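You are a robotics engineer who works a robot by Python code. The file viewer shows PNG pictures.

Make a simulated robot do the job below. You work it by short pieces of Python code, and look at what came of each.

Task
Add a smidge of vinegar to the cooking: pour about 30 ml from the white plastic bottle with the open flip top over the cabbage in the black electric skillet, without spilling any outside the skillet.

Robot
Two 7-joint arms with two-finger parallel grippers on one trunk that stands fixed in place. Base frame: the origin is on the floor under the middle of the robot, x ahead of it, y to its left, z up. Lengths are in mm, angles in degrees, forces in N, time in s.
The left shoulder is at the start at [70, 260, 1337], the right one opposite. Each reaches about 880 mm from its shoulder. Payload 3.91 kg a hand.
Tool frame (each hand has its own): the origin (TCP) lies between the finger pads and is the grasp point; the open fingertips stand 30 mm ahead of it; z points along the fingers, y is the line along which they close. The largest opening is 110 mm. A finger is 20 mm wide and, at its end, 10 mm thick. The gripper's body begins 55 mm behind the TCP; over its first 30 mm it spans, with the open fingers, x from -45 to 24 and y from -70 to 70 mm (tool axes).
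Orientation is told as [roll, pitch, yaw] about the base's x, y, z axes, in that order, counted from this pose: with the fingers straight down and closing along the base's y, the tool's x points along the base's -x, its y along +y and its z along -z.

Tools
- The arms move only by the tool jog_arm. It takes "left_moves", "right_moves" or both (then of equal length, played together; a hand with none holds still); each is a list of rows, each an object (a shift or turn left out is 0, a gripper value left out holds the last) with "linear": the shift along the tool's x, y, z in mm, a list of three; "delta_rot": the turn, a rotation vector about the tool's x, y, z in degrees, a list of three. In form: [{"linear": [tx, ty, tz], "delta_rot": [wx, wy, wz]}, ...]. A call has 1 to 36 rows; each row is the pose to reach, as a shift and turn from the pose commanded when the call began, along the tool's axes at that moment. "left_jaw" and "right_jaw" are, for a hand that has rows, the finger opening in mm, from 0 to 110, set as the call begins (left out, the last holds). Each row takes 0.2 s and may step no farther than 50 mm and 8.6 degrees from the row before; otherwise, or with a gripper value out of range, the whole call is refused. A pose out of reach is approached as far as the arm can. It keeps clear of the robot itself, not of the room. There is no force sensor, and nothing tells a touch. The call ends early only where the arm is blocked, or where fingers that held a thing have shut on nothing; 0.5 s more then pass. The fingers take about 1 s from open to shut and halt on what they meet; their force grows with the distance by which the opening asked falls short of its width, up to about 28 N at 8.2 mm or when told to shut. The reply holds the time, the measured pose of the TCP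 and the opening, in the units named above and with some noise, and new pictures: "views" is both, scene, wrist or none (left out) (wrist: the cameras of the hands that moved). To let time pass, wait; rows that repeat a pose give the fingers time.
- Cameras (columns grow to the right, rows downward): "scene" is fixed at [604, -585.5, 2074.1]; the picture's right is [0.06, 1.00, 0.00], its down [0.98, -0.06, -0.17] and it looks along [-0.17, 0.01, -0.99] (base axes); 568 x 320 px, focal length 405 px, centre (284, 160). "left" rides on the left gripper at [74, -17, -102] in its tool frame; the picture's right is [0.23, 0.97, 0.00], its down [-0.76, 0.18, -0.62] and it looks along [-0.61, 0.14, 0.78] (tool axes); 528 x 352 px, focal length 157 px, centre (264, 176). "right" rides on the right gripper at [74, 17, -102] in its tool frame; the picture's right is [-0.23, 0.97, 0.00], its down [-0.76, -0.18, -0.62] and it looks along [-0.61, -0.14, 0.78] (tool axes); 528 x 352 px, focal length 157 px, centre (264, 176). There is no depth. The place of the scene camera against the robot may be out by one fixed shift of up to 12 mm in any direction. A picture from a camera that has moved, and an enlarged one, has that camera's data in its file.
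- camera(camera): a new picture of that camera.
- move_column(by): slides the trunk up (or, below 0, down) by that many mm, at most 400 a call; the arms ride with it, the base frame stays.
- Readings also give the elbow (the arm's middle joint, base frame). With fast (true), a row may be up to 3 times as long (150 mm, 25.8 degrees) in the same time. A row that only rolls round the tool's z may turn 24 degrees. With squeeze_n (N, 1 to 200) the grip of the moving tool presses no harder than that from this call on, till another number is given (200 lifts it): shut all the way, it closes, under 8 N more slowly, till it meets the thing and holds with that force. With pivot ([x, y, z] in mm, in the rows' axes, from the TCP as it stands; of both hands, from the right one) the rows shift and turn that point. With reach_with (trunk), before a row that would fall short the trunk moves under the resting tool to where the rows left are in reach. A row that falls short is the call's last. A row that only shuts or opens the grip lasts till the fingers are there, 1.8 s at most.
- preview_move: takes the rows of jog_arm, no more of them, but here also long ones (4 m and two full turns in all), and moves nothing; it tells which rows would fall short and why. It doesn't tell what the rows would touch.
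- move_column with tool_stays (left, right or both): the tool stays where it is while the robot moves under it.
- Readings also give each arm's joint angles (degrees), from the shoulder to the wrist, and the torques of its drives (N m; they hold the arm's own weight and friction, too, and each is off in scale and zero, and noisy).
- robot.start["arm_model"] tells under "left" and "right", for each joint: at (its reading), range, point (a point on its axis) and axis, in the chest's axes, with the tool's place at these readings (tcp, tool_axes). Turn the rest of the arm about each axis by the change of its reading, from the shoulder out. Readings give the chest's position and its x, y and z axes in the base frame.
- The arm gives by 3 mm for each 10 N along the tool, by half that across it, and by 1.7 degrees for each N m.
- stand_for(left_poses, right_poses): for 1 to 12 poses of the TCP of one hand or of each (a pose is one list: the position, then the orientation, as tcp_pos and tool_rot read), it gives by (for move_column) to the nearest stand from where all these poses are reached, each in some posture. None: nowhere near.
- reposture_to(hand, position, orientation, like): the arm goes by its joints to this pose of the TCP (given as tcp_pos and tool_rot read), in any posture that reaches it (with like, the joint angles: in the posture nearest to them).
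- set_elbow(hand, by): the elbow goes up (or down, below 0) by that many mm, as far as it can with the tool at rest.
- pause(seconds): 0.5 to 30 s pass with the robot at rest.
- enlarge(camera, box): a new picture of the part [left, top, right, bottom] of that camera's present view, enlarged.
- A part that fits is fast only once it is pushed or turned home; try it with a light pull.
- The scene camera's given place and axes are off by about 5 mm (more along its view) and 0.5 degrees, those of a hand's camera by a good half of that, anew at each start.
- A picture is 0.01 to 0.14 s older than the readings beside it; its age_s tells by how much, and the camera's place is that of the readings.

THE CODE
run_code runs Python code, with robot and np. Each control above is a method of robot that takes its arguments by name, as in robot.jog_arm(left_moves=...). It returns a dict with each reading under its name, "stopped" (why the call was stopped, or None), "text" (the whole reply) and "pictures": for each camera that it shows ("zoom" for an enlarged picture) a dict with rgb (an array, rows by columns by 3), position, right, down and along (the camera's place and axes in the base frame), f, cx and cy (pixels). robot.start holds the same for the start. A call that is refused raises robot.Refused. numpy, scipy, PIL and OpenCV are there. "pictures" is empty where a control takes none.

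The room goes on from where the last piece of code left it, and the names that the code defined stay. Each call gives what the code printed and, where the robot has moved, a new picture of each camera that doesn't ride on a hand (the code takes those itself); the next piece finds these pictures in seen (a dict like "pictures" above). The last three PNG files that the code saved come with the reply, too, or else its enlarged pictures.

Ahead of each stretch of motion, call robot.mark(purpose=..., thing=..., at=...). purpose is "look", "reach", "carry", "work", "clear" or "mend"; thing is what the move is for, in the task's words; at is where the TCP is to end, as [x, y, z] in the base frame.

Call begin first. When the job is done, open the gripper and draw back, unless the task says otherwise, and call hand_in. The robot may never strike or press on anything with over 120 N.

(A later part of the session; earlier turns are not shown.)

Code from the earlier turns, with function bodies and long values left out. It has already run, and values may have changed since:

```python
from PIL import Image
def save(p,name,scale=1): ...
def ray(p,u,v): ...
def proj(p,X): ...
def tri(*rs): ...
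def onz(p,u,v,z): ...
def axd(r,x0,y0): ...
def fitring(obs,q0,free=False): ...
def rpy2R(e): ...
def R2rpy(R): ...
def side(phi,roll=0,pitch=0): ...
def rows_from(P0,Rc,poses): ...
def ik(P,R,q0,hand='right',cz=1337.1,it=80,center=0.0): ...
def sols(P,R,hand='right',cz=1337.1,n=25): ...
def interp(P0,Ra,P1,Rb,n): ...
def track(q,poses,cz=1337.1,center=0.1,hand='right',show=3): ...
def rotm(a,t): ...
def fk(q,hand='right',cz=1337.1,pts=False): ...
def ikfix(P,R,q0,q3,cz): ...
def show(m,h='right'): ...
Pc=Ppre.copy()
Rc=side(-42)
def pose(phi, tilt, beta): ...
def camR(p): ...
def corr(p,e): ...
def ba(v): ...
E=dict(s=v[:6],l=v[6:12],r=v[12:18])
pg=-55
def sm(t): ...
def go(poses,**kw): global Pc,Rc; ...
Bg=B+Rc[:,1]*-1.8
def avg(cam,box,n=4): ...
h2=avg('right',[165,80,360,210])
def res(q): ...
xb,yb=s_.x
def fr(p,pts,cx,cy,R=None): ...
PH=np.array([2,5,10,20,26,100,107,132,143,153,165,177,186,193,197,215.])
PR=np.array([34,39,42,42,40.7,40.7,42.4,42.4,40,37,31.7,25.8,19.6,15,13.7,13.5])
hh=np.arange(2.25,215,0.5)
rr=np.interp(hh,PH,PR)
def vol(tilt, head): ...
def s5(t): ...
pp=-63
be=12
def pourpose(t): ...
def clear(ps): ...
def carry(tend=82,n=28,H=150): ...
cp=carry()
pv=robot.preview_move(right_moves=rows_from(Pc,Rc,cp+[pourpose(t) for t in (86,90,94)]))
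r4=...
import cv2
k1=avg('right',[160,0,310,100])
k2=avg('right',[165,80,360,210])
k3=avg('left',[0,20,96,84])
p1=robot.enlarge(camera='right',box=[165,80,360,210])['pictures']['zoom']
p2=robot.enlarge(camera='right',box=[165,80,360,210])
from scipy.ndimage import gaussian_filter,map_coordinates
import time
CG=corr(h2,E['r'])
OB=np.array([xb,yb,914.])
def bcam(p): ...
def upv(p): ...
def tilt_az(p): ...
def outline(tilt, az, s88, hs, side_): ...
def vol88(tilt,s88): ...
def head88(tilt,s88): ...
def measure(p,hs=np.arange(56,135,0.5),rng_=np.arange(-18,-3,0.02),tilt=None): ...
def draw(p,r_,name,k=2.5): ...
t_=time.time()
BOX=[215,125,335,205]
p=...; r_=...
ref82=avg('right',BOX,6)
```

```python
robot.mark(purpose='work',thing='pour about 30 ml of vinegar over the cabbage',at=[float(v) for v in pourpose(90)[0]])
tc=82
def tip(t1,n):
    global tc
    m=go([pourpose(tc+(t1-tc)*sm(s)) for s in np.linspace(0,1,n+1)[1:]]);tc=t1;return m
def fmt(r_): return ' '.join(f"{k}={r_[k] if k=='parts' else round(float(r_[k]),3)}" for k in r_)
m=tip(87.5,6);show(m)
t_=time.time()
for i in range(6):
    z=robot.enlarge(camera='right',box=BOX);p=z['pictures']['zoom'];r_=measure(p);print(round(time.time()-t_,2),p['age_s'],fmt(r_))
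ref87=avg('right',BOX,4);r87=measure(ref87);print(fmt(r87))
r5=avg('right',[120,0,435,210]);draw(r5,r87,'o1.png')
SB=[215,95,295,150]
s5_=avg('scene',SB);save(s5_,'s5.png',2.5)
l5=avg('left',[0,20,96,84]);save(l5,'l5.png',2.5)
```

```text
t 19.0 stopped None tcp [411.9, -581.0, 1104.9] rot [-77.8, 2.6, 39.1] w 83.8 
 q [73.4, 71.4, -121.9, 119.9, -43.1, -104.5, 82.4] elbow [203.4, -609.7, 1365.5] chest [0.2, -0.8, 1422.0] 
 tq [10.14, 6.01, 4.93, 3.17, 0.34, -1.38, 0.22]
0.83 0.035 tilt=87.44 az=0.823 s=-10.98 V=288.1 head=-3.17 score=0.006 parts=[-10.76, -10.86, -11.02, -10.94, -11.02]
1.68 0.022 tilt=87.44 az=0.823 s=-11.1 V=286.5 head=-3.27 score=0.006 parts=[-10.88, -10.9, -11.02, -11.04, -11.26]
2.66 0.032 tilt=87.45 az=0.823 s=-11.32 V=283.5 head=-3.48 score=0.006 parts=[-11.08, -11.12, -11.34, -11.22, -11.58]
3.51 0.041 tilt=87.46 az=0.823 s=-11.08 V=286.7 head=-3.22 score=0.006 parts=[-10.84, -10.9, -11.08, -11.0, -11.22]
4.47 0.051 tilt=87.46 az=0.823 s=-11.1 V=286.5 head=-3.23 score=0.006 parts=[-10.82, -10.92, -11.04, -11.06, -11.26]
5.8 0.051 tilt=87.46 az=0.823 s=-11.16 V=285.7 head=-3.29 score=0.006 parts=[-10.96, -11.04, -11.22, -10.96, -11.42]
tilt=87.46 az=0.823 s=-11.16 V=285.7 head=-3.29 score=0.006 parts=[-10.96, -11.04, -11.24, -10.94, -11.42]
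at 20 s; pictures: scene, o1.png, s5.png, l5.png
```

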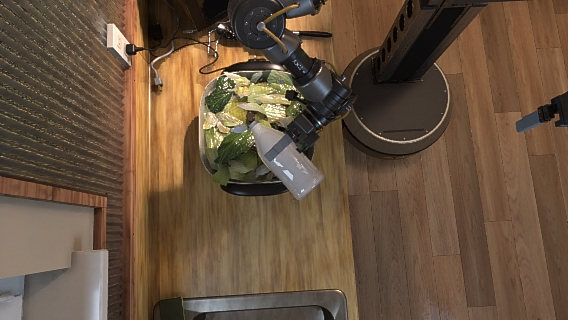

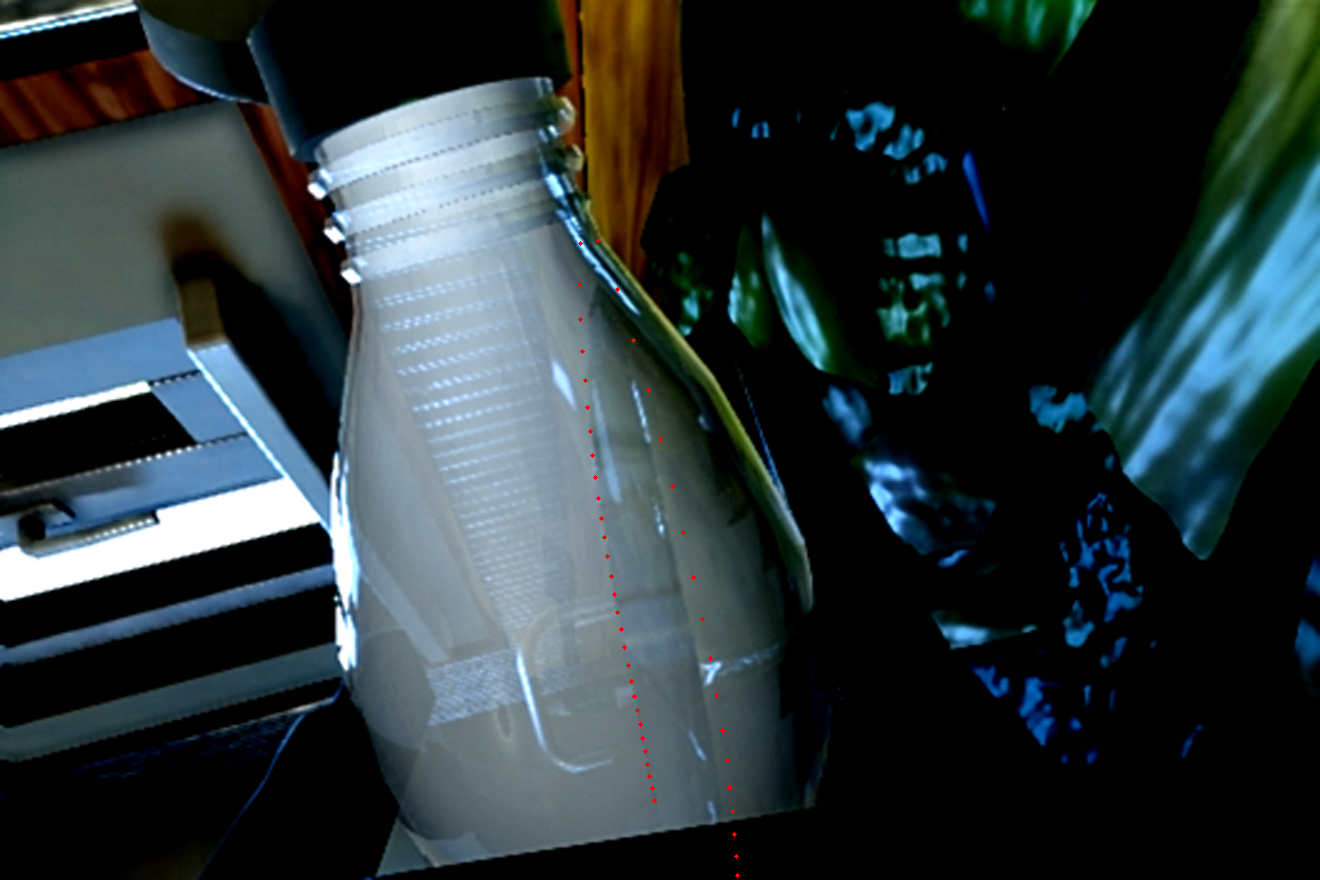

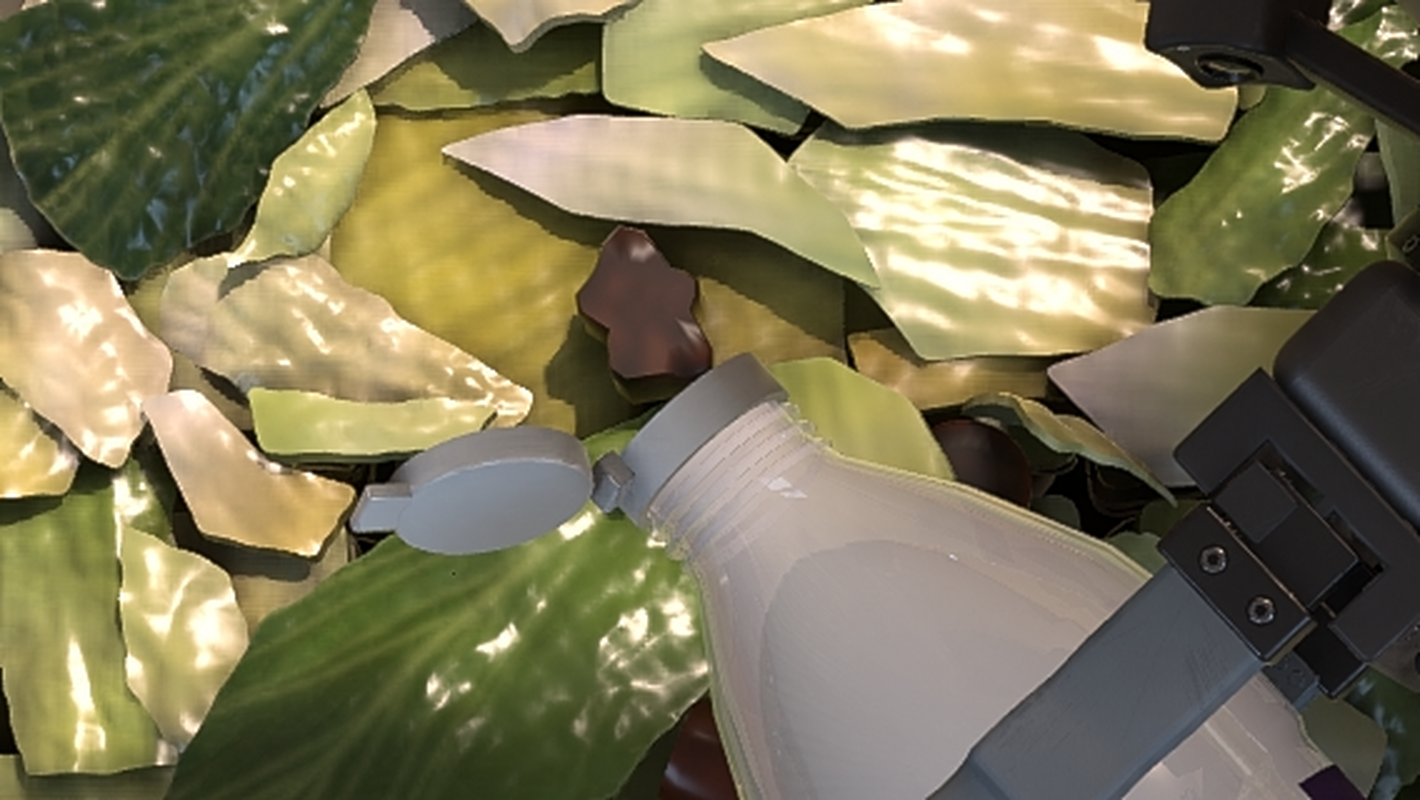

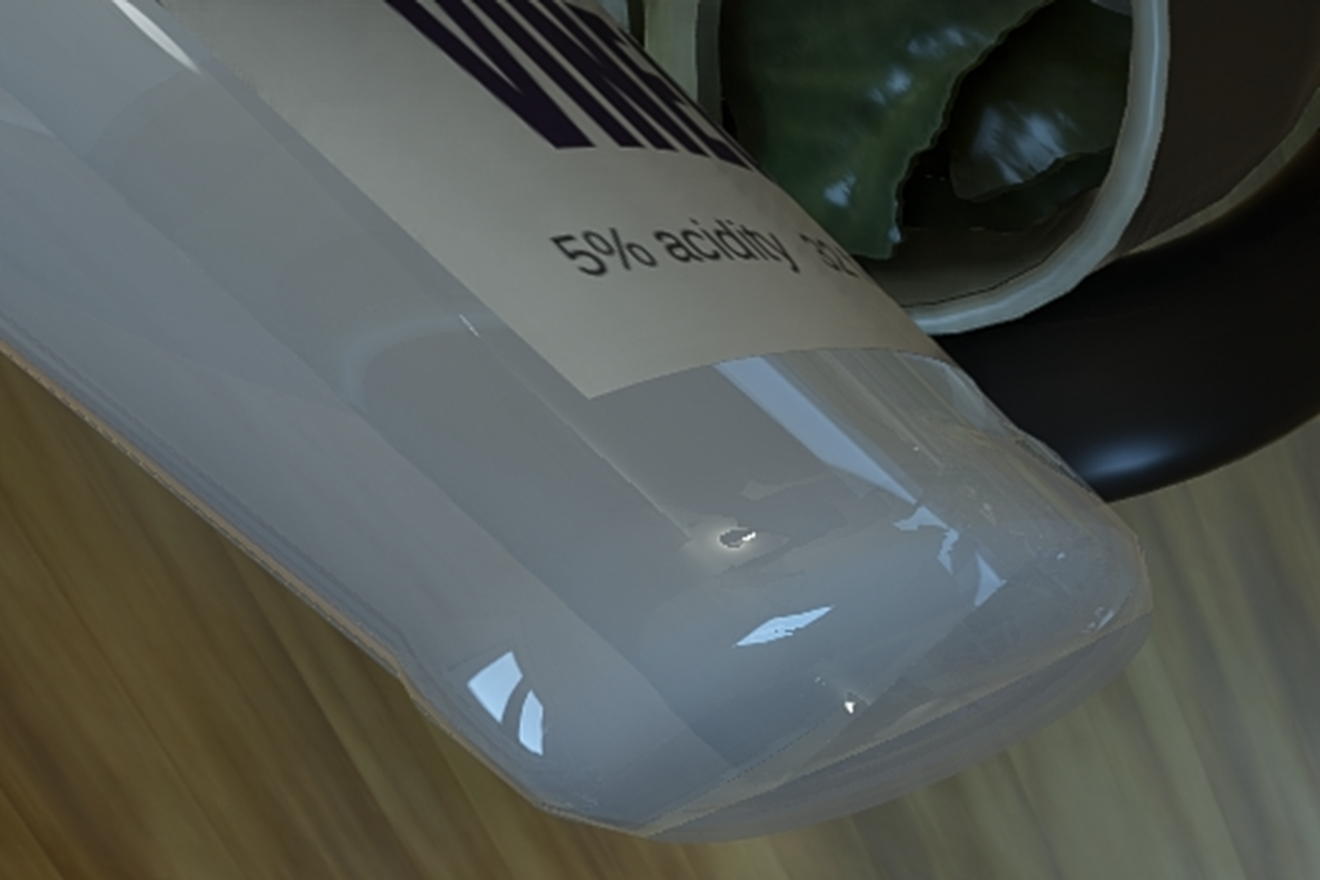

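```python
def enh(p,name,k=2.5,sg=12,gain=9):
    g=np.asarray(p['rgb'],float);o=128+(gaussian_filter(g,(0.6,0.6,0))-gaussian_filter(g,(sg,sg,0)))*gain
    im=cv2.resize(np.clip(o,0,255).astype(np.uint8),None,fx=k,fy=k,interpolation=cv2.INTER_CUBIC)
    if name: Image.fromarray(im).save(name)
    return im
ref87=avg('right',BOX,6);enh(ref87,'o1.png');print(fmt(measure(ref87)))
BOX2=[185,35,335,135]
n87=avg('right',BOX2,6);enh(n87,'o2.png')
enh(s5_,'o3.png',gain=6)
```

```text
tilt=87.46 az=0.823 s=-11.16 V=285.7 head=-3.29 score=0.006 parts=[-10.96, -11.04, -11.24, -10.94, -11.42]
at 20 s; pictures: o1.png, o2.png, o3.png
```

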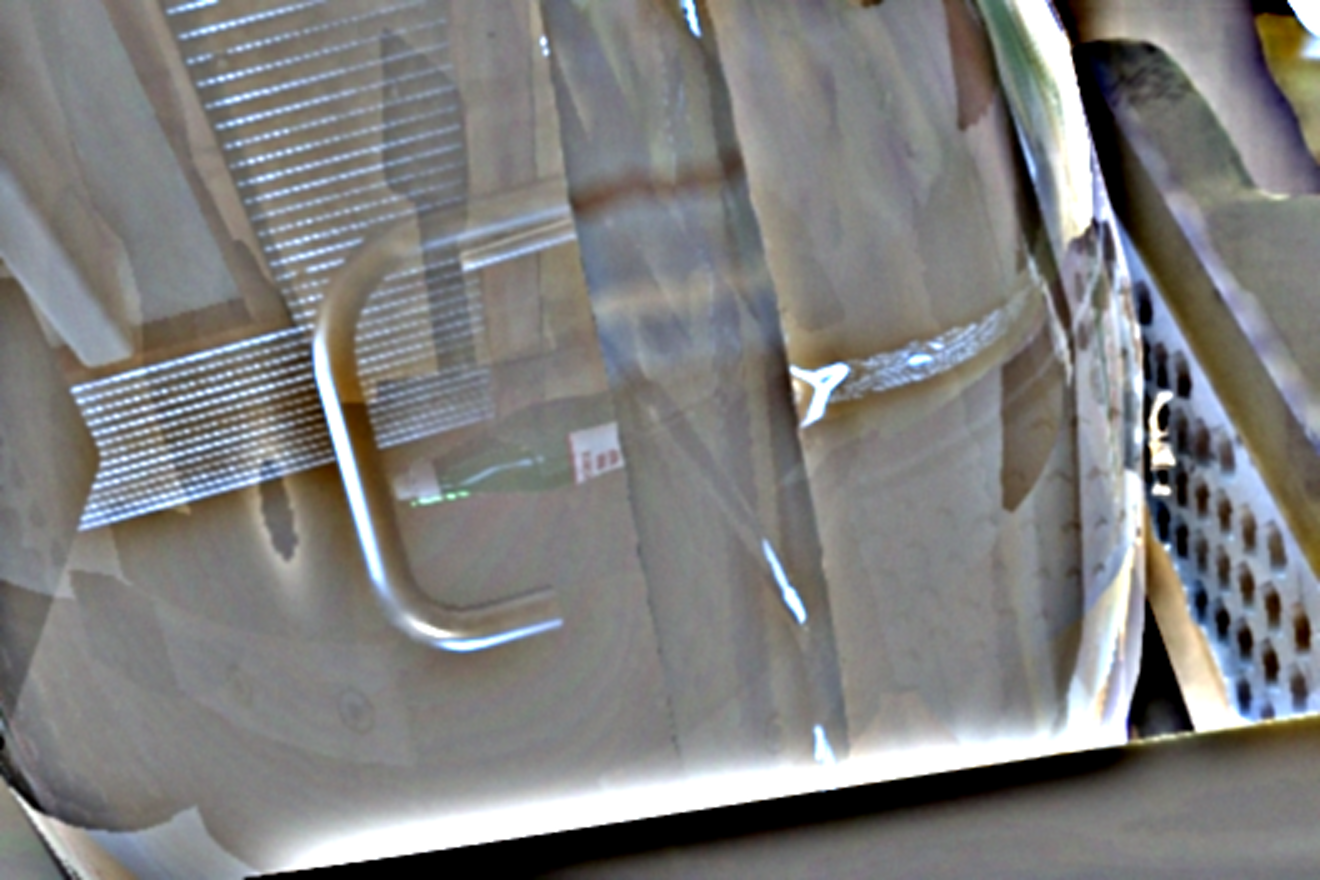

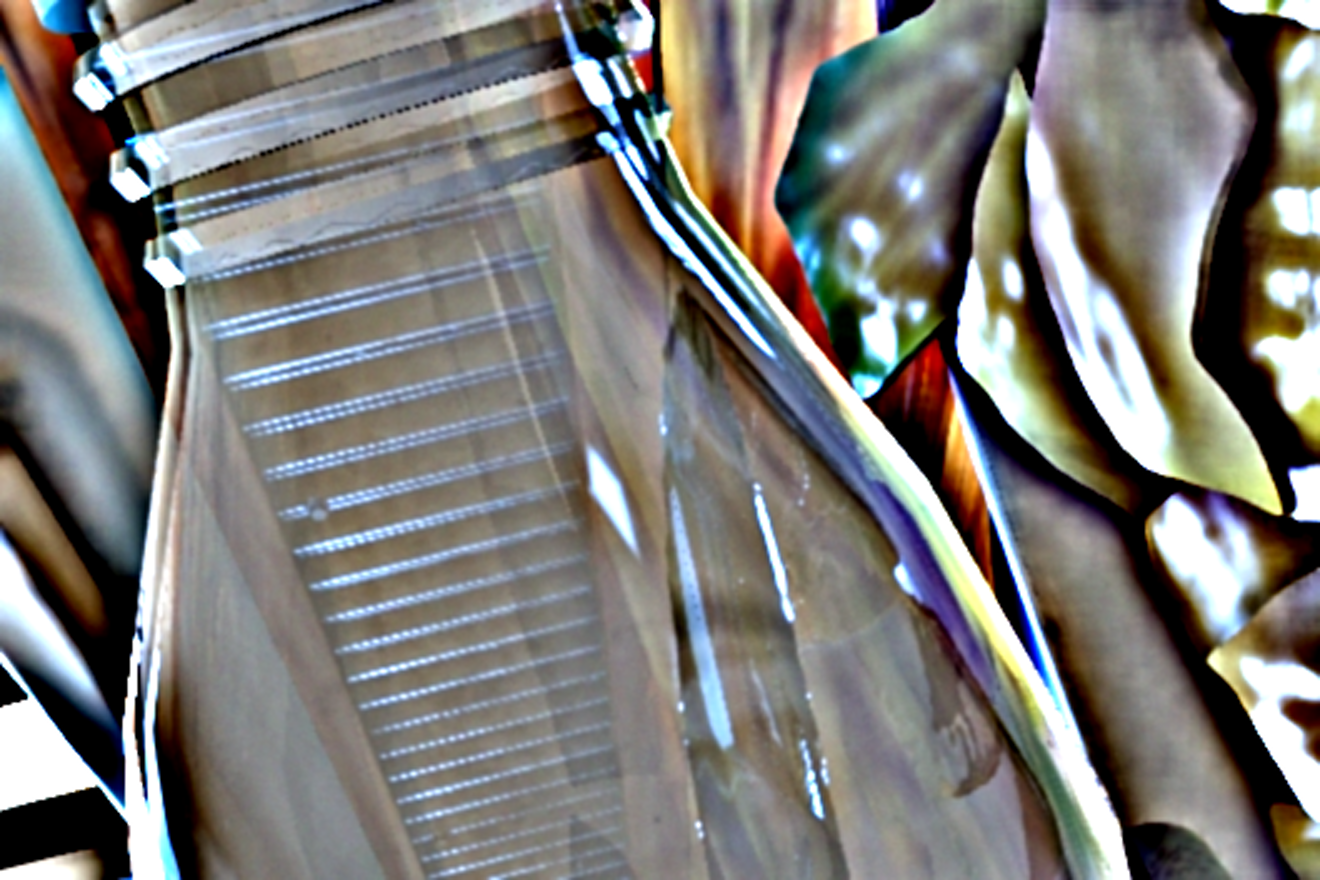

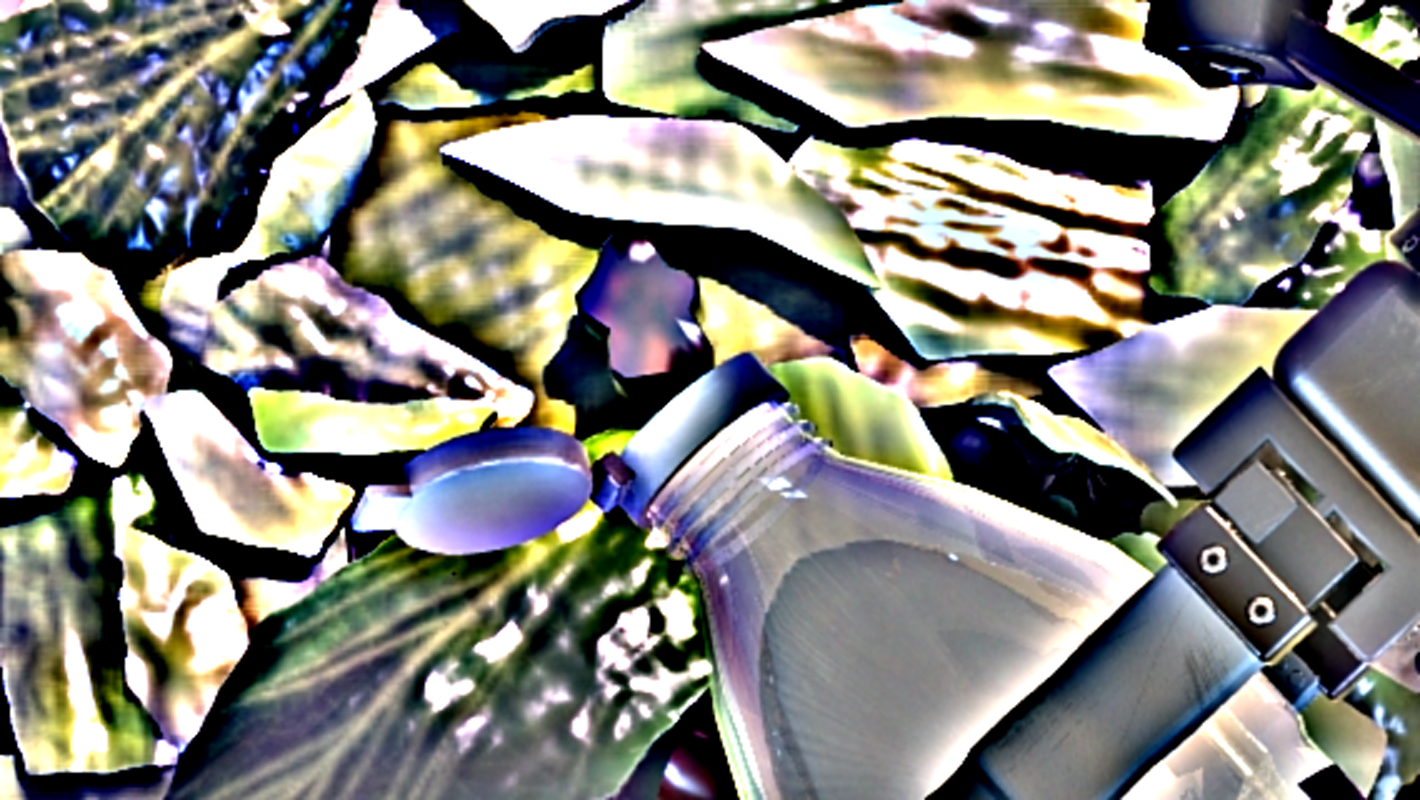

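```python
PR=np.array([33.3,38.3,41.3,41.3,40,40,41.5,41.5,39,35.8,30.2,24,17.6,13.7,12.9,12.9]);rr=np.interp(hh,PH,PR)
def head88(tilt,s88): return s88-127/np.tan(np.radians(tilt))+12.9
def edge(p,side_,hs,t0,az,npart=5,rng_=np.arange(-17,-7,0.02)):
    cam=bcam(p);g=np.log(np.asarray(p['rgb'],float).mean(2)+5);G=np.clip(-side_*gaussian_filter(g,(1.5,1.3),order=(0,1)),-0.012,0.012)
    a_,b_=[proj(cam,outline(t0,az,s,hs,side_)) for s in (-14,-10)]
    uv=a_[None]+(b_-a_)[None]*((rng_+14)/4)[:,None,None]
    Mx=map_coordinates(G,[uv[...,1]-.5,uv[...,0]-.5],order=1);sc_=Mx.mean(1);s=rng_[sc_.argmax()];near=np.abs(rng_-s)<0.8
    return s,sc_.max(),np.array([rng_[near][x.mean(1)[near].argmax()] for x in np.array_split(Mx,npart,axis=1)])
def measure(p):
    t0,az=tilt_az(p)
    sf,cf,pf=edge(p,1,np.arange(56,136,0.5),t0,az);sn,cn,pn=edge(p,-1,np.arange(119,158,0.3),t0,az,4)
    return dict(tilt=t0,az=az,s=pf.mean(),V=vol88(t0,pf.mean()),Vn=vol88(t0,pn.mean()),head=head88(t0,pf.mean()),cf=cf*1e3,cn=cn*1e3,parts=np.round(np.r_[pf,pn],2).tolist())
def fmt(r_): return ' '.join(f"{k}={r_[k] if k=='parts' else round(float(r_[k]),2)}" for k in r_ if k!='az')
r87=measure(ref87);print(fmt(r87));print(fmt(measure(ref82)))
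draw(r5,r87,'o1.png')
print([(t,round(vol88(t,-12.9+127/np.tan(np.radians(t))))) for t in (88,88.5,89,89.5,90.01,90.5,91,92)])
```

```text
tilt=87.46 s=-11.0 V=272.26 Vn=290.87 head=-3.74 cf=5.24 cn=9.16 parts=[-10.86, -10.94, -11.2, -10.76, -11.26, -9.72, -9.54, -9.6, -9.58]
tilt=81.75 s=-10.64 V=281.0 Vn=286.62 head=-16.15 cf=11.91 cn=9.63 parts=[-10.52, -10.58, -10.7, -10.58, -10.82, -10.56, -10.06, -10.18, -9.98]
[(88, 307), (88.5, 292), (89, 277), (89.5, 262), (90.01, 247), (90.5, 233), (91, 219), (92, 191)]
at 20 s; pictures: o1.png
```

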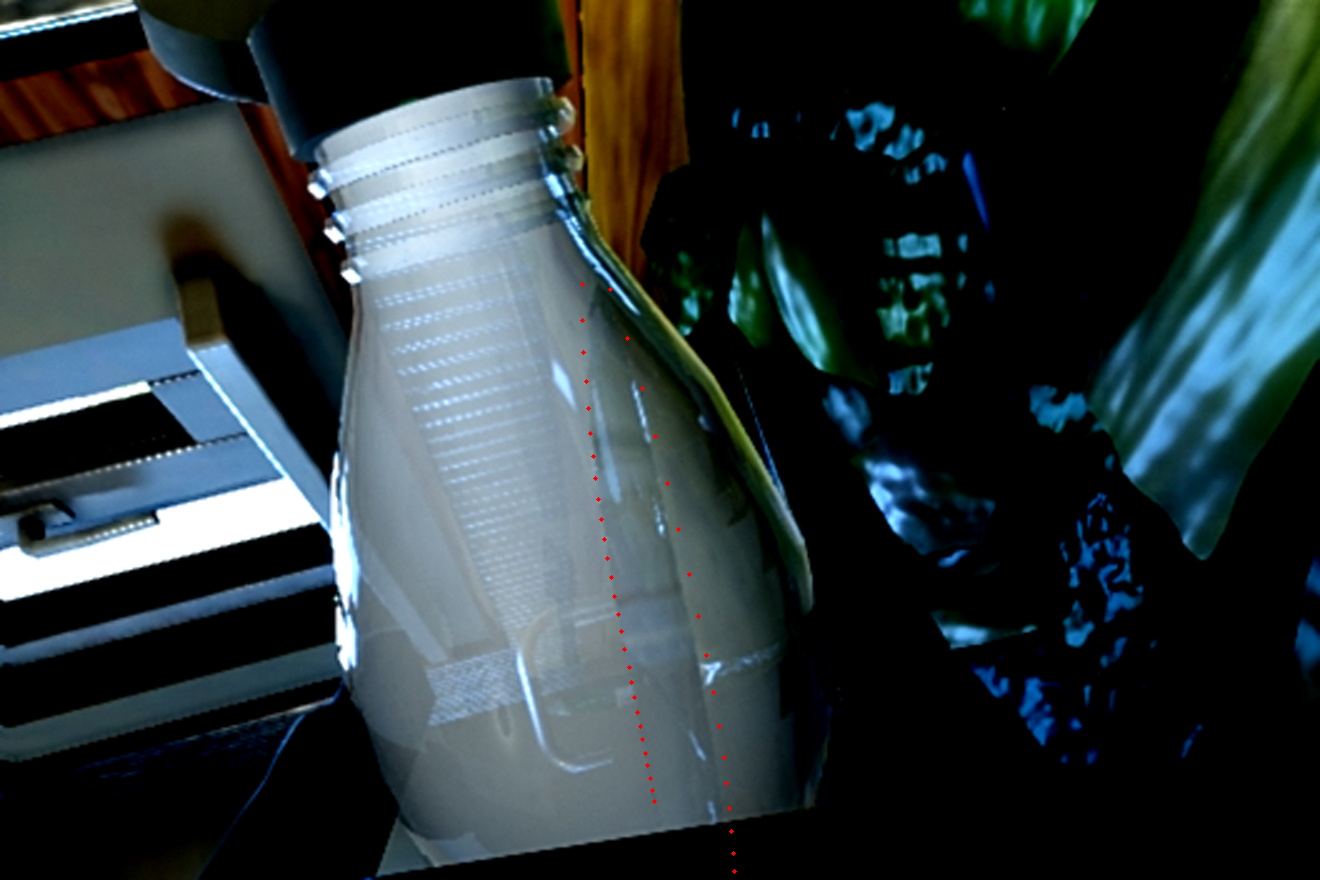

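```python
V0=281.5;log=[]
m=tip(90.0,5);show(m)
def watch(n,stop=26):
    h=[]
    for i in range(n):
        p=robot.enlarge(camera='right',box=BOX)['pictures']['zoom'];r_=measure(p);log.append((p,r_));loss=V0-(r_['V']+r_['Vn'])/2;h.append(loss)
        print(i,'loss',round(loss,1),fmt(r_))
        if len(h)>1 and np.mean(h[-2:])>stop: return True
    return False
done=watch(6)
if done: m=tip(87.5,3);show(m)
s6=robot.enlarge(camera='scene',box=SB)['pictures']['zoom'];save(s6,'s6.png',2.5)
r6=robot.enlarge(camera='right',box=[120,0,435,210])['pictures']['zoom'];save(r6,'r6.png',2.5)
```

```text
t 21.0 stopped None tcp [411.0, -582.3, 1103.1] rot [-77.9, -0.2, 39.3] w 83.8 
 q [74.1, 71.0, -123.1, 119.6, -45.0, -104.4, 87.5] elbow [208.8, -609.9, 1365.2] chest [0.3, -0.6, 1421.9] 
 tq [10.16, 5.69, 4.61, 2.57, 0.23, -1.38, 0.23]
0 loss 2.0 tilt=90.23 s=-10.91 V=274.65 Vn=284.27 head=2.49 cf=3.56 cn=7.19 parts=[-10.56, -10.7, -11.08, -10.92, -11.3, -10.06, -10.08, -10.3, -10.44]
1 loss 1.2 tilt=90.25 s=-10.82 V=275.95 Vn=284.57 head=2.63 cf=2.61 cn=7.79 parts=[-10.2, -10.4, -10.86, -11.52, -11.12, -10.1, -10.1, -10.24, -10.36]
2 loss -1.1 tilt=90.25 s=-10.63 V=278.62 Vn=286.68 head=2.84 cf=3.09 cn=8.11 parts=[-10.46, -10.54, -10.96, -10.02, -11.16, -10.12, -9.94, -10.0, -10.14]
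3 loss -0.0 tilt=90.26 s=-10.76 V=276.74 Vn=286.26 head=2.71 cf=3.03 cn=8.9 parts=[-10.56, -10.68, -11.06, -10.1, -11.42, -10.04, -10.04, -10.06, -10.18]
4 loss -0.6 tilt=90.26 s=-10.69 V=277.74 Vn=286.4 head=2.78 cf=2.64 cn=8.5 parts=[-10.38, -10.64, -11.02, -10.02, -11.4, -10.08, -10.02, -10.0, -10.18]
5 loss 1.9 tilt=90.26 s=-10.99 V=273.64 Vn=285.5 head=2.49 cf=2.66 cn=8.04 parts=[-10.36, -10.62, -11.04, -11.58, -11.34, -10.12, -10.02, -10.14, -10.26]
at 22 s; pictures: scene, s6.png, r6.png
```

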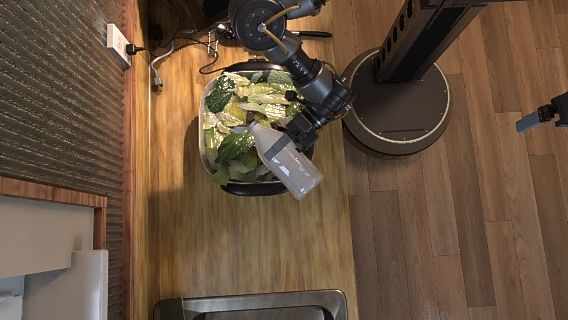

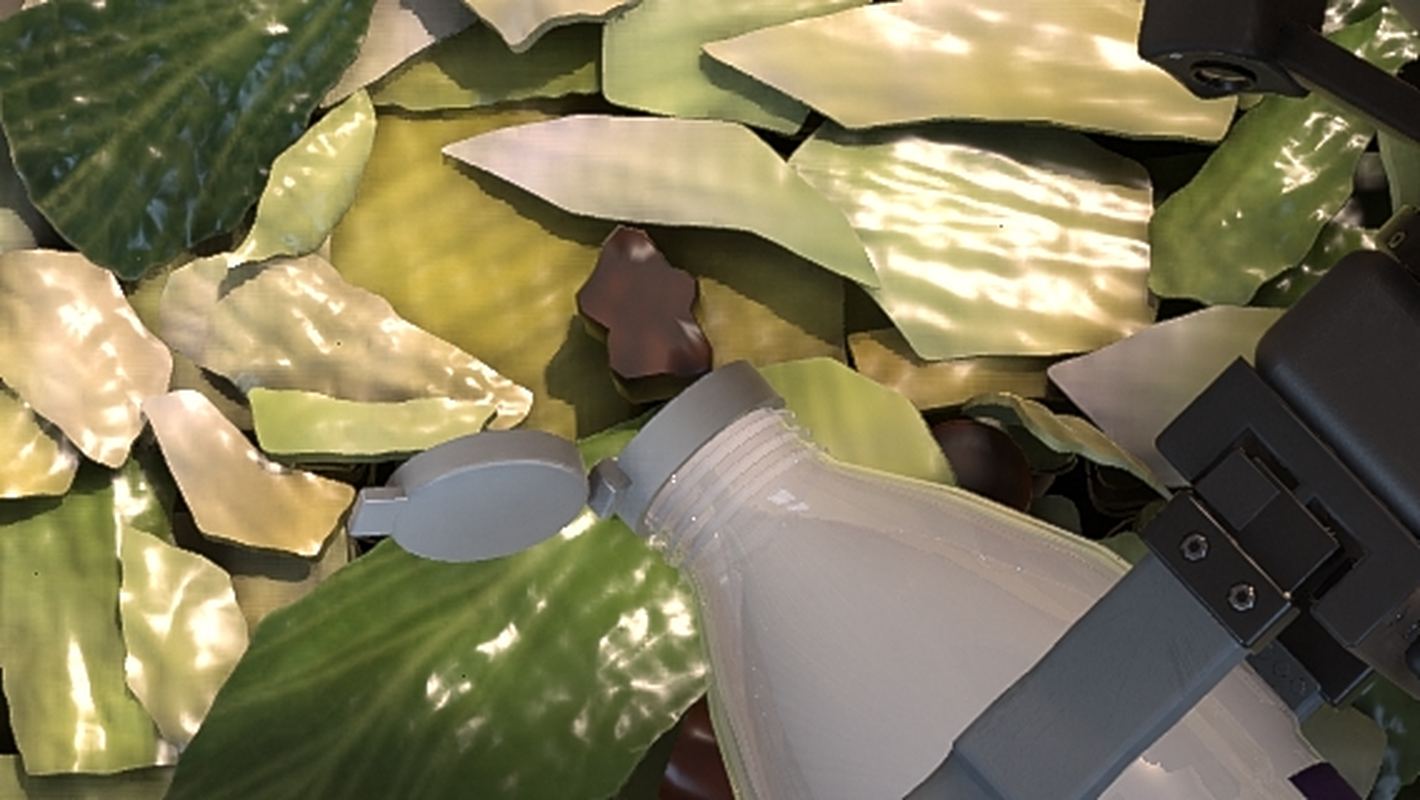

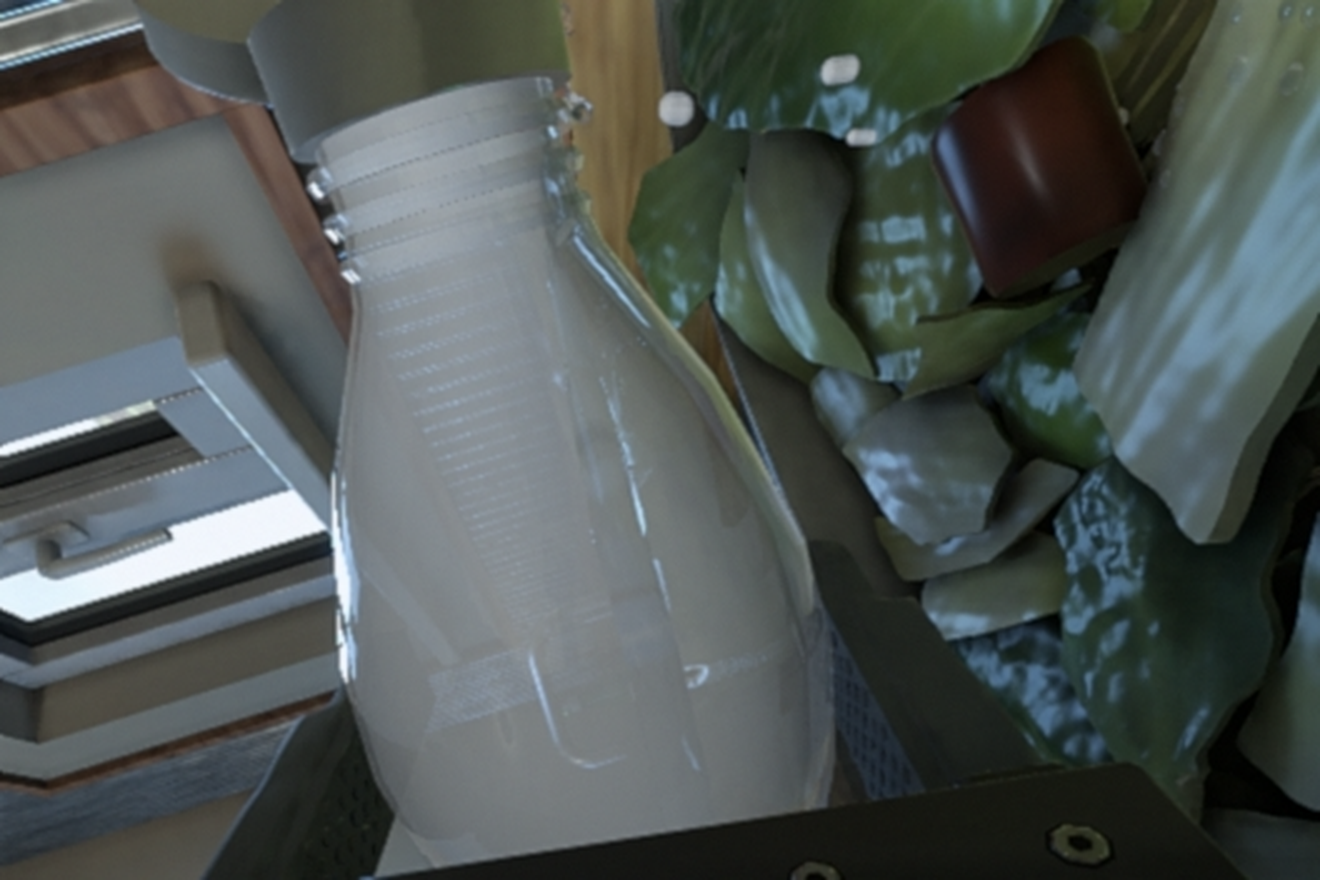

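```python
done=watch(3)
if done: m=tip(87.5,3);show(m)
enh(log[-1][0],'o1.png')
r6=robot.enlarge(camera='right',box=[213,0,528,210])['pictures']['zoom'];save(r6,'r6.png',2.5)
```

```text
0 loss 2.0 tilt=90.26 s=-10.84 V=275.63 Vn=283.41 head=2.64 cf=3.82 cn=8.48 parts=[-10.54, -10.68, -11.06, -10.74, -11.2, -10.26, -10.28, -10.22, -10.38]
1 loss 2.0 tilt=90.26 s=-10.86 V=275.36 Vn=283.54 head=2.62 cf=3.77 cn=8.11 parts=[-10.54, -10.74, -11.02, -10.82, -11.2, -10.32, -10.18, -10.22, -10.38]
2 loss 1.5 tilt=90.26 s=-10.75 V=276.91 Vn=283.06 head=2.73 cf=3.65 cn=9.07 parts=[-10.54, -10.78, -11.06, -10.16, -11.22, -10.34, -10.3, -10.2, -10.4]
at 26 s; pictures: o1.png, r6.png
```

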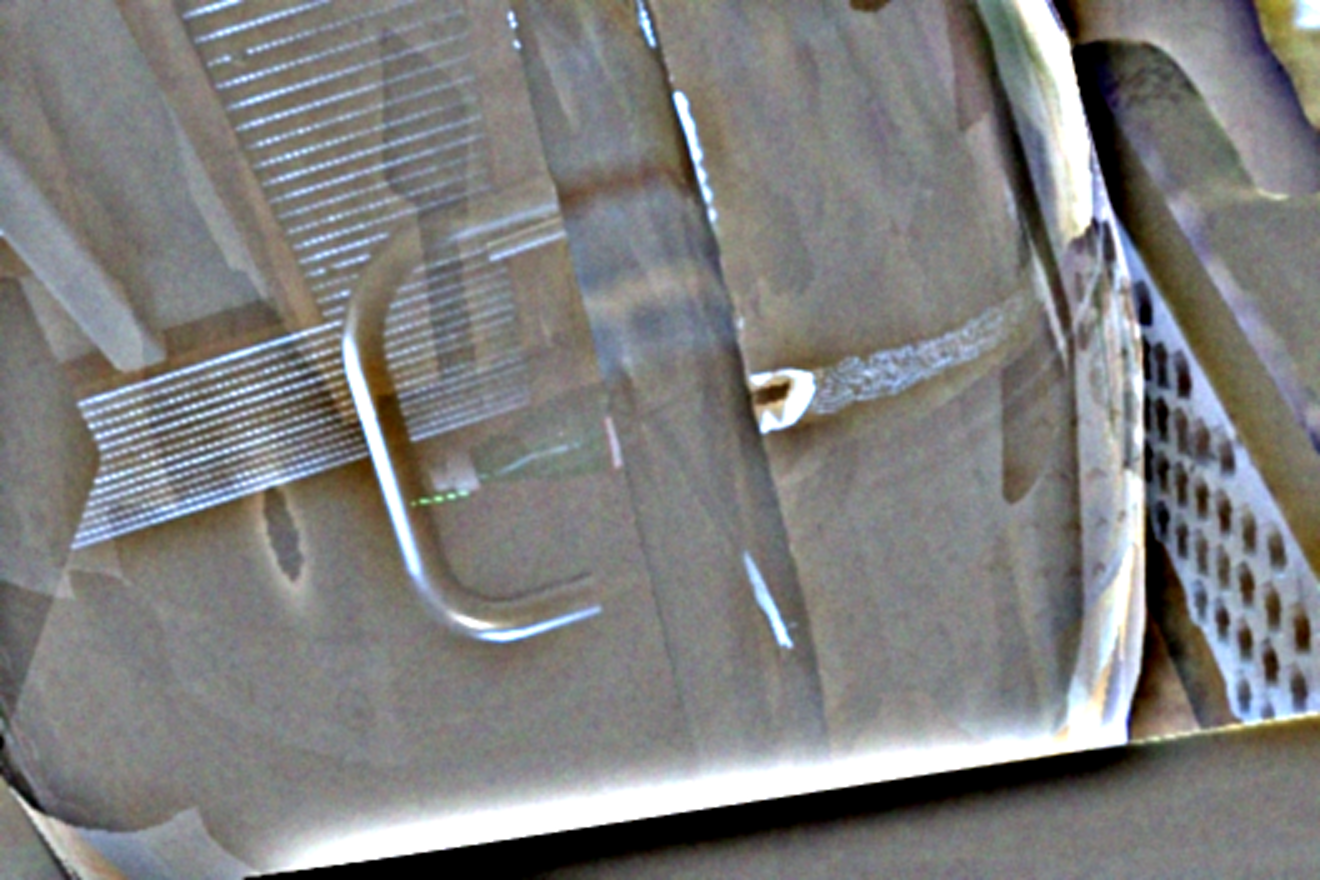

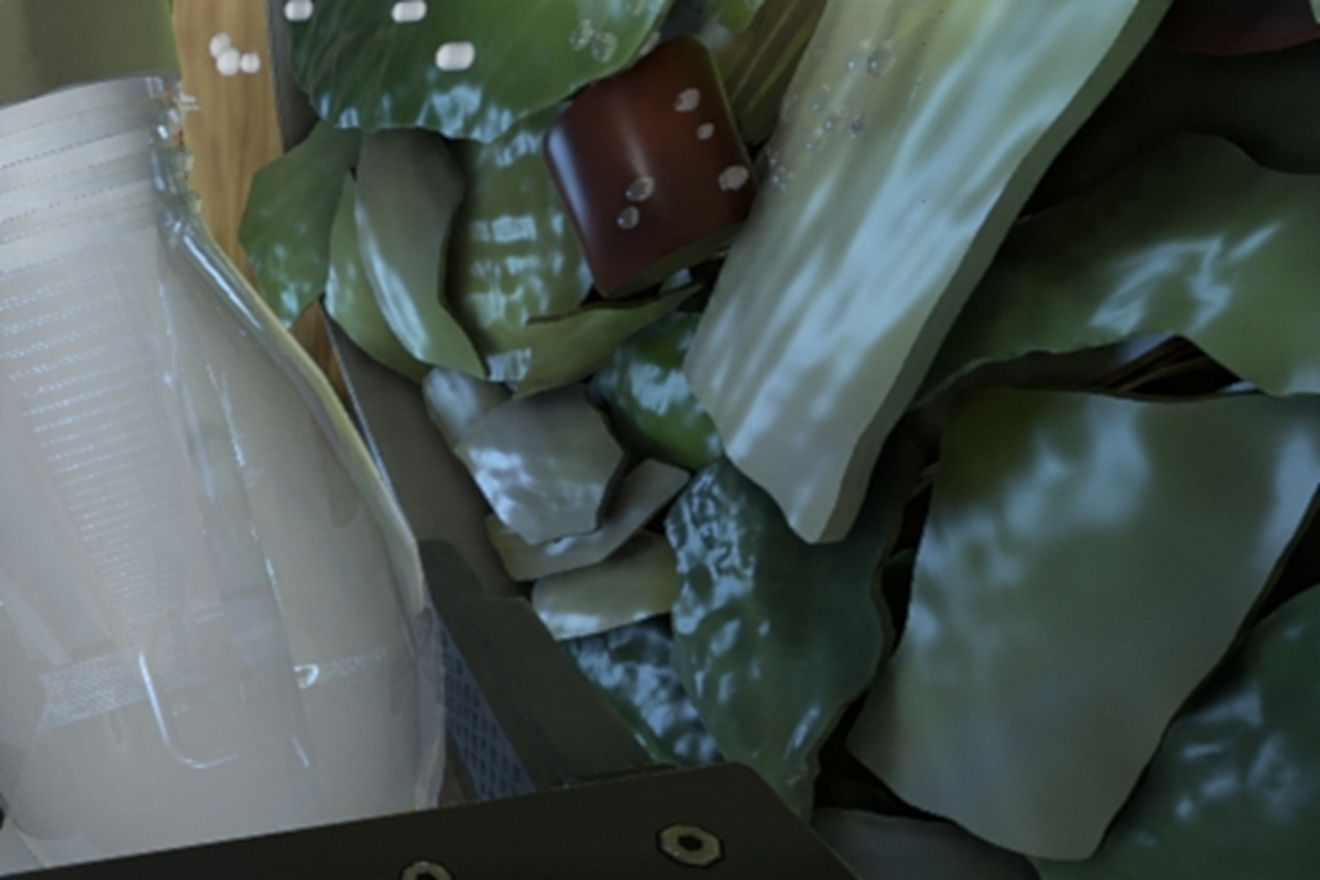

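```python
base=np.array([-10.4,-10.58,-10.95,-10.6,-11.12,-10.06,-10.0,-10.05,-10.18])
m=tip(91.3,3);print(m['clock'])
h=[]
for i in range(45):
    z=robot.enlarge(camera='right',box=BOX);p=z['pictures']['zoom'];r_=measure(p);log.append((p,r_))
    dlt=base-np.array(r_['parts']);lf=np.median(dlt[:5])*13.4;ln=np.median(dlt[5:])*13.4;h.append((lf+ln)/2)
    print(i,'loss',round(lf,1),round(ln,1),fmt(r_))
    if i==4: r7=robot.enlarge(camera='right',box=[213,0,528,210])['pictures']['zoom']
    if i==6: s7=robot.enlarge(camera='scene',box=SB)['pictures']['zoom']
    if i>6 and np.median(h[-3:])>27: break
m=tip(87.5,4);show(m)
save(r7,'r7.png',2.5);save(s7,'s7.png',2.5);enh(log[-1][0],'o1.png')
```

```text
29.2
0 loss 0.4 10.5 tilt=91.29 s=-10.73 V=278.66 Vn=276.88 head=5.03 cf=3.07 cn=7.99 parts=[-10.54, -10.84, -10.98, -10.16, -11.12, -10.84, -10.8, -10.82, -10.96]
1 loss 8.3 1.3 tilt=91.29 s=-11.33 V=270.29 Vn=286.22 head=4.44 cf=2.37 cn=7.22 parts=[-10.94, -11.22, -11.76, -10.98, -11.74, -10.16, -10.08, -10.24, -10.28]
2 loss 2.7 2.1 tilt=91.3 s=-10.93 V=275.87 Vn=285.53 head=4.85 cf=2.96 cn=7.09 parts=[-11.06, -11.12, -10.34, -10.8, -11.32, -10.3, -10.14, -10.22, -10.3]
3 loss 1.7 7.6 tilt=91.3 s=-10.82 V=277.39 Vn=280.19 head=4.97 cf=2.99 cn=8.2 parts=[-10.58, -10.82, -11.08, -10.4, -11.22, -10.72, -10.62, -10.56, -10.58]
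4 loss 8.8 4.7 tilt=91.29 s=-11.35 V=270.01 Vn=283.06 head=4.42 cf=2.77 cn=7.28 parts=[-11.06, -11.5, -11.7, -10.74, -11.74, -10.34, -10.34, -10.44, -10.54]
5 loss 4.7 10.2 tilt=91.3 s=-11.08 V=273.75 Vn=277.17 head=4.69 cf=2.66 cn=6.35 parts=[-10.74, -10.98, -11.3, -10.88, -11.5, -10.78, -10.8, -10.94, -10.82]
6 loss 8.4 11.0 tilt=91.37 s=-11.3 V=270.85 Vn=276.79 head=4.64 cf=2.17 cn=6.06 parts=[-10.82, -11.24, -11.58, -10.98, -11.86, -10.68, -10.88, -10.98, -10.94]
7 loss 6.4 9.9 tilt=91.37 s=-11.17 V=272.58 Vn=277.42 head=4.77 cf=2.51 cn=6.88 parts=[-10.78, -11.06, -11.46, -10.92, -11.64, -10.74, -10.8, -10.94, -10.82]
8 loss 7.5 10.3 tilt=91.37 s=-11.16 V=272.8 Vn=277.49 head=4.78 cf=2.32 cn=4.82 parts=[-10.96, -11.14, -11.5, -10.38, -11.8, -10.52, -10.78, -11.04, -10.94]
9 loss 11.4 6.0 tilt=91.37 s=-11.55 V=267.34 Vn=281.35 head=4.39 cf=3.49 cn=7.59 parts=[-11.32, -11.48, -11.8, -11.18, -11.96, -10.48, -10.46, -10.62, -10.62]
10 loss 9.6 13.3 tilt=91.37 s=-11.38 V=269.68 Vn=274.42 head=4.56 cf=2.73 cn=6.35 parts=[-11.24, -11.3, -11.46, -11.02, -11.88, -10.88, -11.02, -11.12, -11.14]
11 loss 7.0 13.3 tilt=91.37 s=-11.34 V=270.18 Vn=274.35 head=4.59 cf=2.48 cn=5.28 parts=[-10.92, -11.3, -11.46, -11.02, -12.02, -10.9, -10.94, -11.12, -11.22]
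12 loss 13.1 12.5 tilt=91.37 s=-11.63 V=266.24 Vn=275.4 head=4.32 cf=2.86 cn=4.32 parts=[-11.38, -11.56, -11.82, -11.14, -12.24, -10.72, -10.86, -11.06, -11.24]
13 loss 12.1 13.9 tilt=91.37 s=-11.55 V=267.29 Vn=274.07 head=4.4 cf=2.73 cn=5.69 parts=[-11.44, -11.48, -11.76, -11.04, -12.04, -10.86, -11.02, -11.14, -11.24]
14 loss 11.3 14.1 tilt=91.37 s=-11.49 V=268.18 Vn=273.87 head=4.46 cf=2.44 cn=5.44 parts=[-11.08, -11.42, -11.8, -11.14, -12.0, -10.86, -11.06, -11.18, -11.22]
15 loss 13.7 12.8 tilt=91.37 s=-11.61 V=266.52 Vn=274.63 head=4.34 cf=2.65 cn=8.2 parts=[-11.5, -11.6, -11.82, -10.9, -12.22, -11.0, -11.0, -11.02, -11.08]
16 loss 13.4 13.3 tilt=91.37 s=-11.68 V=265.52 Vn=274.07 head=4.27 cf=3.31 cn=6.79 parts=[-11.48, -11.74, -11.94, -11.12, -12.12, -10.98, -10.98, -11.12, -11.18]
17 loss 11.7 14.9 tilt=91.37 s=-11.57 V=267.07 Vn=272.33 head=4.38 cf=2.64 cn=6.84 parts=[-11.26, -11.54, -11.82, -11.0, -12.22, -11.14, -11.12, -11.22, -11.28]
18 loss 12.6 14.4 tilt=91.37 s=-11.59 V=266.74 Vn=273.17 head=4.36 cf=2.88 cn=6.16 parts=[-11.34, -11.58, -11.8, -11.04, -12.2, -11.14, -10.98, -11.12, -11.28]
19 loss 15.0 14.0 tilt=91.37 s=-11.74 V=264.63 Vn=273.8 head=4.2 cf=3.29 cn=5.95 parts=[-11.52, -11.8, -12.02, -11.14, -12.24, -11.12, -10.9, -11.08, -11.24]
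20 loss 14.7 16.1 tilt=91.37 s=-11.72 V=264.97 Vn=271.01 head=4.23 cf=3.18 cn=7.31 parts=[-11.6, -11.74, -11.98, -11.06, -12.22, -11.32, -11.18, -11.28, -11.36]
21 loss 14.2 14.8 tilt=91.37 s=-11.66 V=265.85 Vn=272.75 head=4.29 cf=2.78 cn=6.55 parts=[-11.46, -11.64, -11.88, -11.0, -12.3, -11.16, -11.0, -11.16, -11.32]
22 loss 16.1 14.7 tilt=91.37 s=-11.76 V=264.36 Vn=272.26 head=4.18 cf=3.02 cn=6.96 parts=[-11.6, -11.84, -11.92, -11.04, -12.42, -11.18, -11.08, -11.26, -11.26]
23 loss 16.6 16.5 tilt=91.37 s=-11.85 V=263.19 Vn=270.73 head=4.1 cf=2.95 cn=7.35 parts=[-11.64, -11.88, -12.14, -11.16, -12.42, -11.32, -11.32, -11.26, -11.32]
24 loss 17.7 16.3 tilt=91.37 s=-11.9 V=262.42 Vn=270.87 head=4.04 cf=2.56 cn=7.88 parts=[-11.58, -11.9, -12.3, -11.28, -12.46, -11.28, -11.24, -11.26, -11.4]
25 loss 15.3 18.0 tilt=91.37 s=-11.83 V=263.47 Vn=269.27 head=4.12 cf=3.54 cn=7.53 parts=[-11.7, -11.84, -12.06, -11.28, -12.26, -11.32, -11.4, -11.44, -11.48]
26 loss 17.2 18.0 tilt=91.38 s=-11.9 V=262.48 Vn=269.41 head=4.06 cf=2.93 cn=7.21 parts=[-11.66, -11.94, -12.24, -11.26, -12.4, -11.38, -11.4, -11.42, -11.4]
27 loss 18.4 17.6 tilt=91.38 s=-11.95 V=261.81 Vn=269.55 head=4.0 cf=2.61 cn=6.99 parts=[-11.7, -12.0, -12.32, -11.22, -12.5, -11.36, -11.4, -11.38, -11.42]
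28 loss 18.0 19.0 tilt=91.37 s=-11.95 V=261.76 Vn=268.09 head=4.0 cf=2.26 cn=6.96 parts=[-11.6, -11.96, -12.44, -11.3, -12.46, -11.44, -11.46, -11.52, -11.56]
29 loss 19.0 18.1 tilt=91.37 s=-12.04 V=260.49 Vn=268.78 head=3.9 cf=2.37 cn=5.71 parts=[-11.8, -12.0, -12.44, -11.44, -12.54, -11.42, -11.34, -11.58, -11.44]
30 loss 18.0 18.2 tilt=91.37 s=-11.98 V=261.37 Vn=268.71 head=3.97 cf=2.74 cn=5.82 parts=[-11.74, -11.94, -12.52, -11.26, -12.44, -11.44, -11.34, -11.6, -11.42]
31 loss 18.8 18.9 tilt=91.37 s=-12.03 V=260.65 Vn=267.74 head=3.92 cf=2.03 cn=5.73 parts=[-11.78, -11.98, -12.44, -11.24, -12.72, -11.42, -11.44, -11.66, -11.56]
32 loss 19.7 18.9 tilt=91.38 s=-12.05 V=260.38 Vn=268.37 head=3.91 cf=2.66 cn=6.23 parts=[-11.9, -12.0, -12.42, -11.32, -12.62, -11.44, -11.44, -11.5, -11.52]
33 loss 19.6 19.4 tilt=91.37 s=-12.06 V=260.21 Vn=267.39 head=3.88 cf=2.25 cn=6.91 parts=[-11.8, -12.04, -12.58, -11.24, -12.66, -11.48, -11.48, -11.62, -11.6]
34 loss 20.9 19.6 tilt=91.37 s=-12.45 V=254.87 Vn=267.39 head=3.5 cf=2.34 cn=6.24 parts=[-11.88, -12.1, -12.6, -13.0, -12.68, -11.5, -11.38, -11.64, -11.66]
35 loss 23.0 19.2 tilt=91.37 s=-12.51 V=254.05 Vn=267.39 head=3.44 cf=2.4 cn=6.53 parts=[-11.92, -12.16, -12.68, -12.96, -12.84, -11.5, -11.42, -11.68, -11.58]
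36 loss 20.6 20.5 tilt=91.38 s=-12.14 V=259.11 Vn=266.49 head=3.81 cf=2.43 cn=7.34 parts=[-11.9, -12.12, -12.6, -11.42, -12.68, -11.5, -11.56, -11.7, -11.68]
37 loss 20.4 20.1 tilt=91.37 s=-12.17 V=258.72 Vn=266.63 head=3.78 cf=2.66 cn=6.92 parts=[-11.92, -12.12, -12.7, -11.48, -12.64, -11.58, -11.48, -11.68, -11.66]
38 loss 21.2 20.2 tilt=91.38 s=-12.19 V=258.45 Vn=266.29 head=3.76 cf=2.44 cn=6.79 parts=[-11.98, -12.14, -12.6, -11.54, -12.7, -11.56, -11.52, -11.74, -11.68]
39 loss 21.7 21.0 tilt=91.38 s=-12.22 V=258.12 Vn=265.87 head=3.74 cf=2.41 cn=6.96 parts=[-11.94, -12.2, -12.64, -11.54, -12.76, -11.66, -11.54, -11.74, -11.68]
40 loss 21.2 20.8 tilt=91.37 s=-12.19 V=258.5 Vn=266.14 head=3.76 cf=2.3 cn=7.26 parts=[-11.94, -12.16, -12.6, -11.42, -12.82, -11.62, -11.54, -11.72, -11.66]
41 loss 21.2 20.0 tilt=91.38 s=-12.22 V=258.12 Vn=266.56 head=3.74 cf=2.43 cn=6.94 parts=[-11.98, -12.16, -12.64, -11.54, -12.76, -11.54, -11.5, -11.72, -11.66]
42 loss 23.0 21.3 tilt=91.38 s=-12.64 V=252.3 Vn=265.6 head=3.32 cf=2.3 cn=7.23 parts=[-11.98, -12.2, -12.7, -13.48, -12.84, -11.68, -11.56, -11.78, -11.68]
43 loss 21.7 21.4 tilt=91.38 s=-12.29 V=257.13 Vn=265.8 head=3.66 cf=2.39 cn=7.8 parts=[-12.02, -12.16, -12.7, -11.78, -12.78, -11.64, -11.62, -11.76, -11.62]
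44 loss 21.7 20.8 tilt=91.38 s=-12.28 V=257.24 Vn=266.29 head=3.67 cf=2.58 cn=7.22 parts=[-11.98, -12.2, -12.7, -11.76, -12.76, -11.62, -11.54, -11.72, -11.62]
t 36.2 stopped None tcp [411.7, -581.8, 1104.7] rot [-78.0, 2.5, 39.0] w 83.8 
 q [73.2, 71.4, -121.6, 120.0, -43.2, -104.7, 82.5] elbow [206.2, -609.0, 1365.0] chest [0.3, -0.6, 1421.9] 
 tq [9.39, 5.24, 4.92, 2.58, 0.31, -1.35, 0.23]
at 36 s; pictures: scene, r7.png, s7.png, o1.png
```

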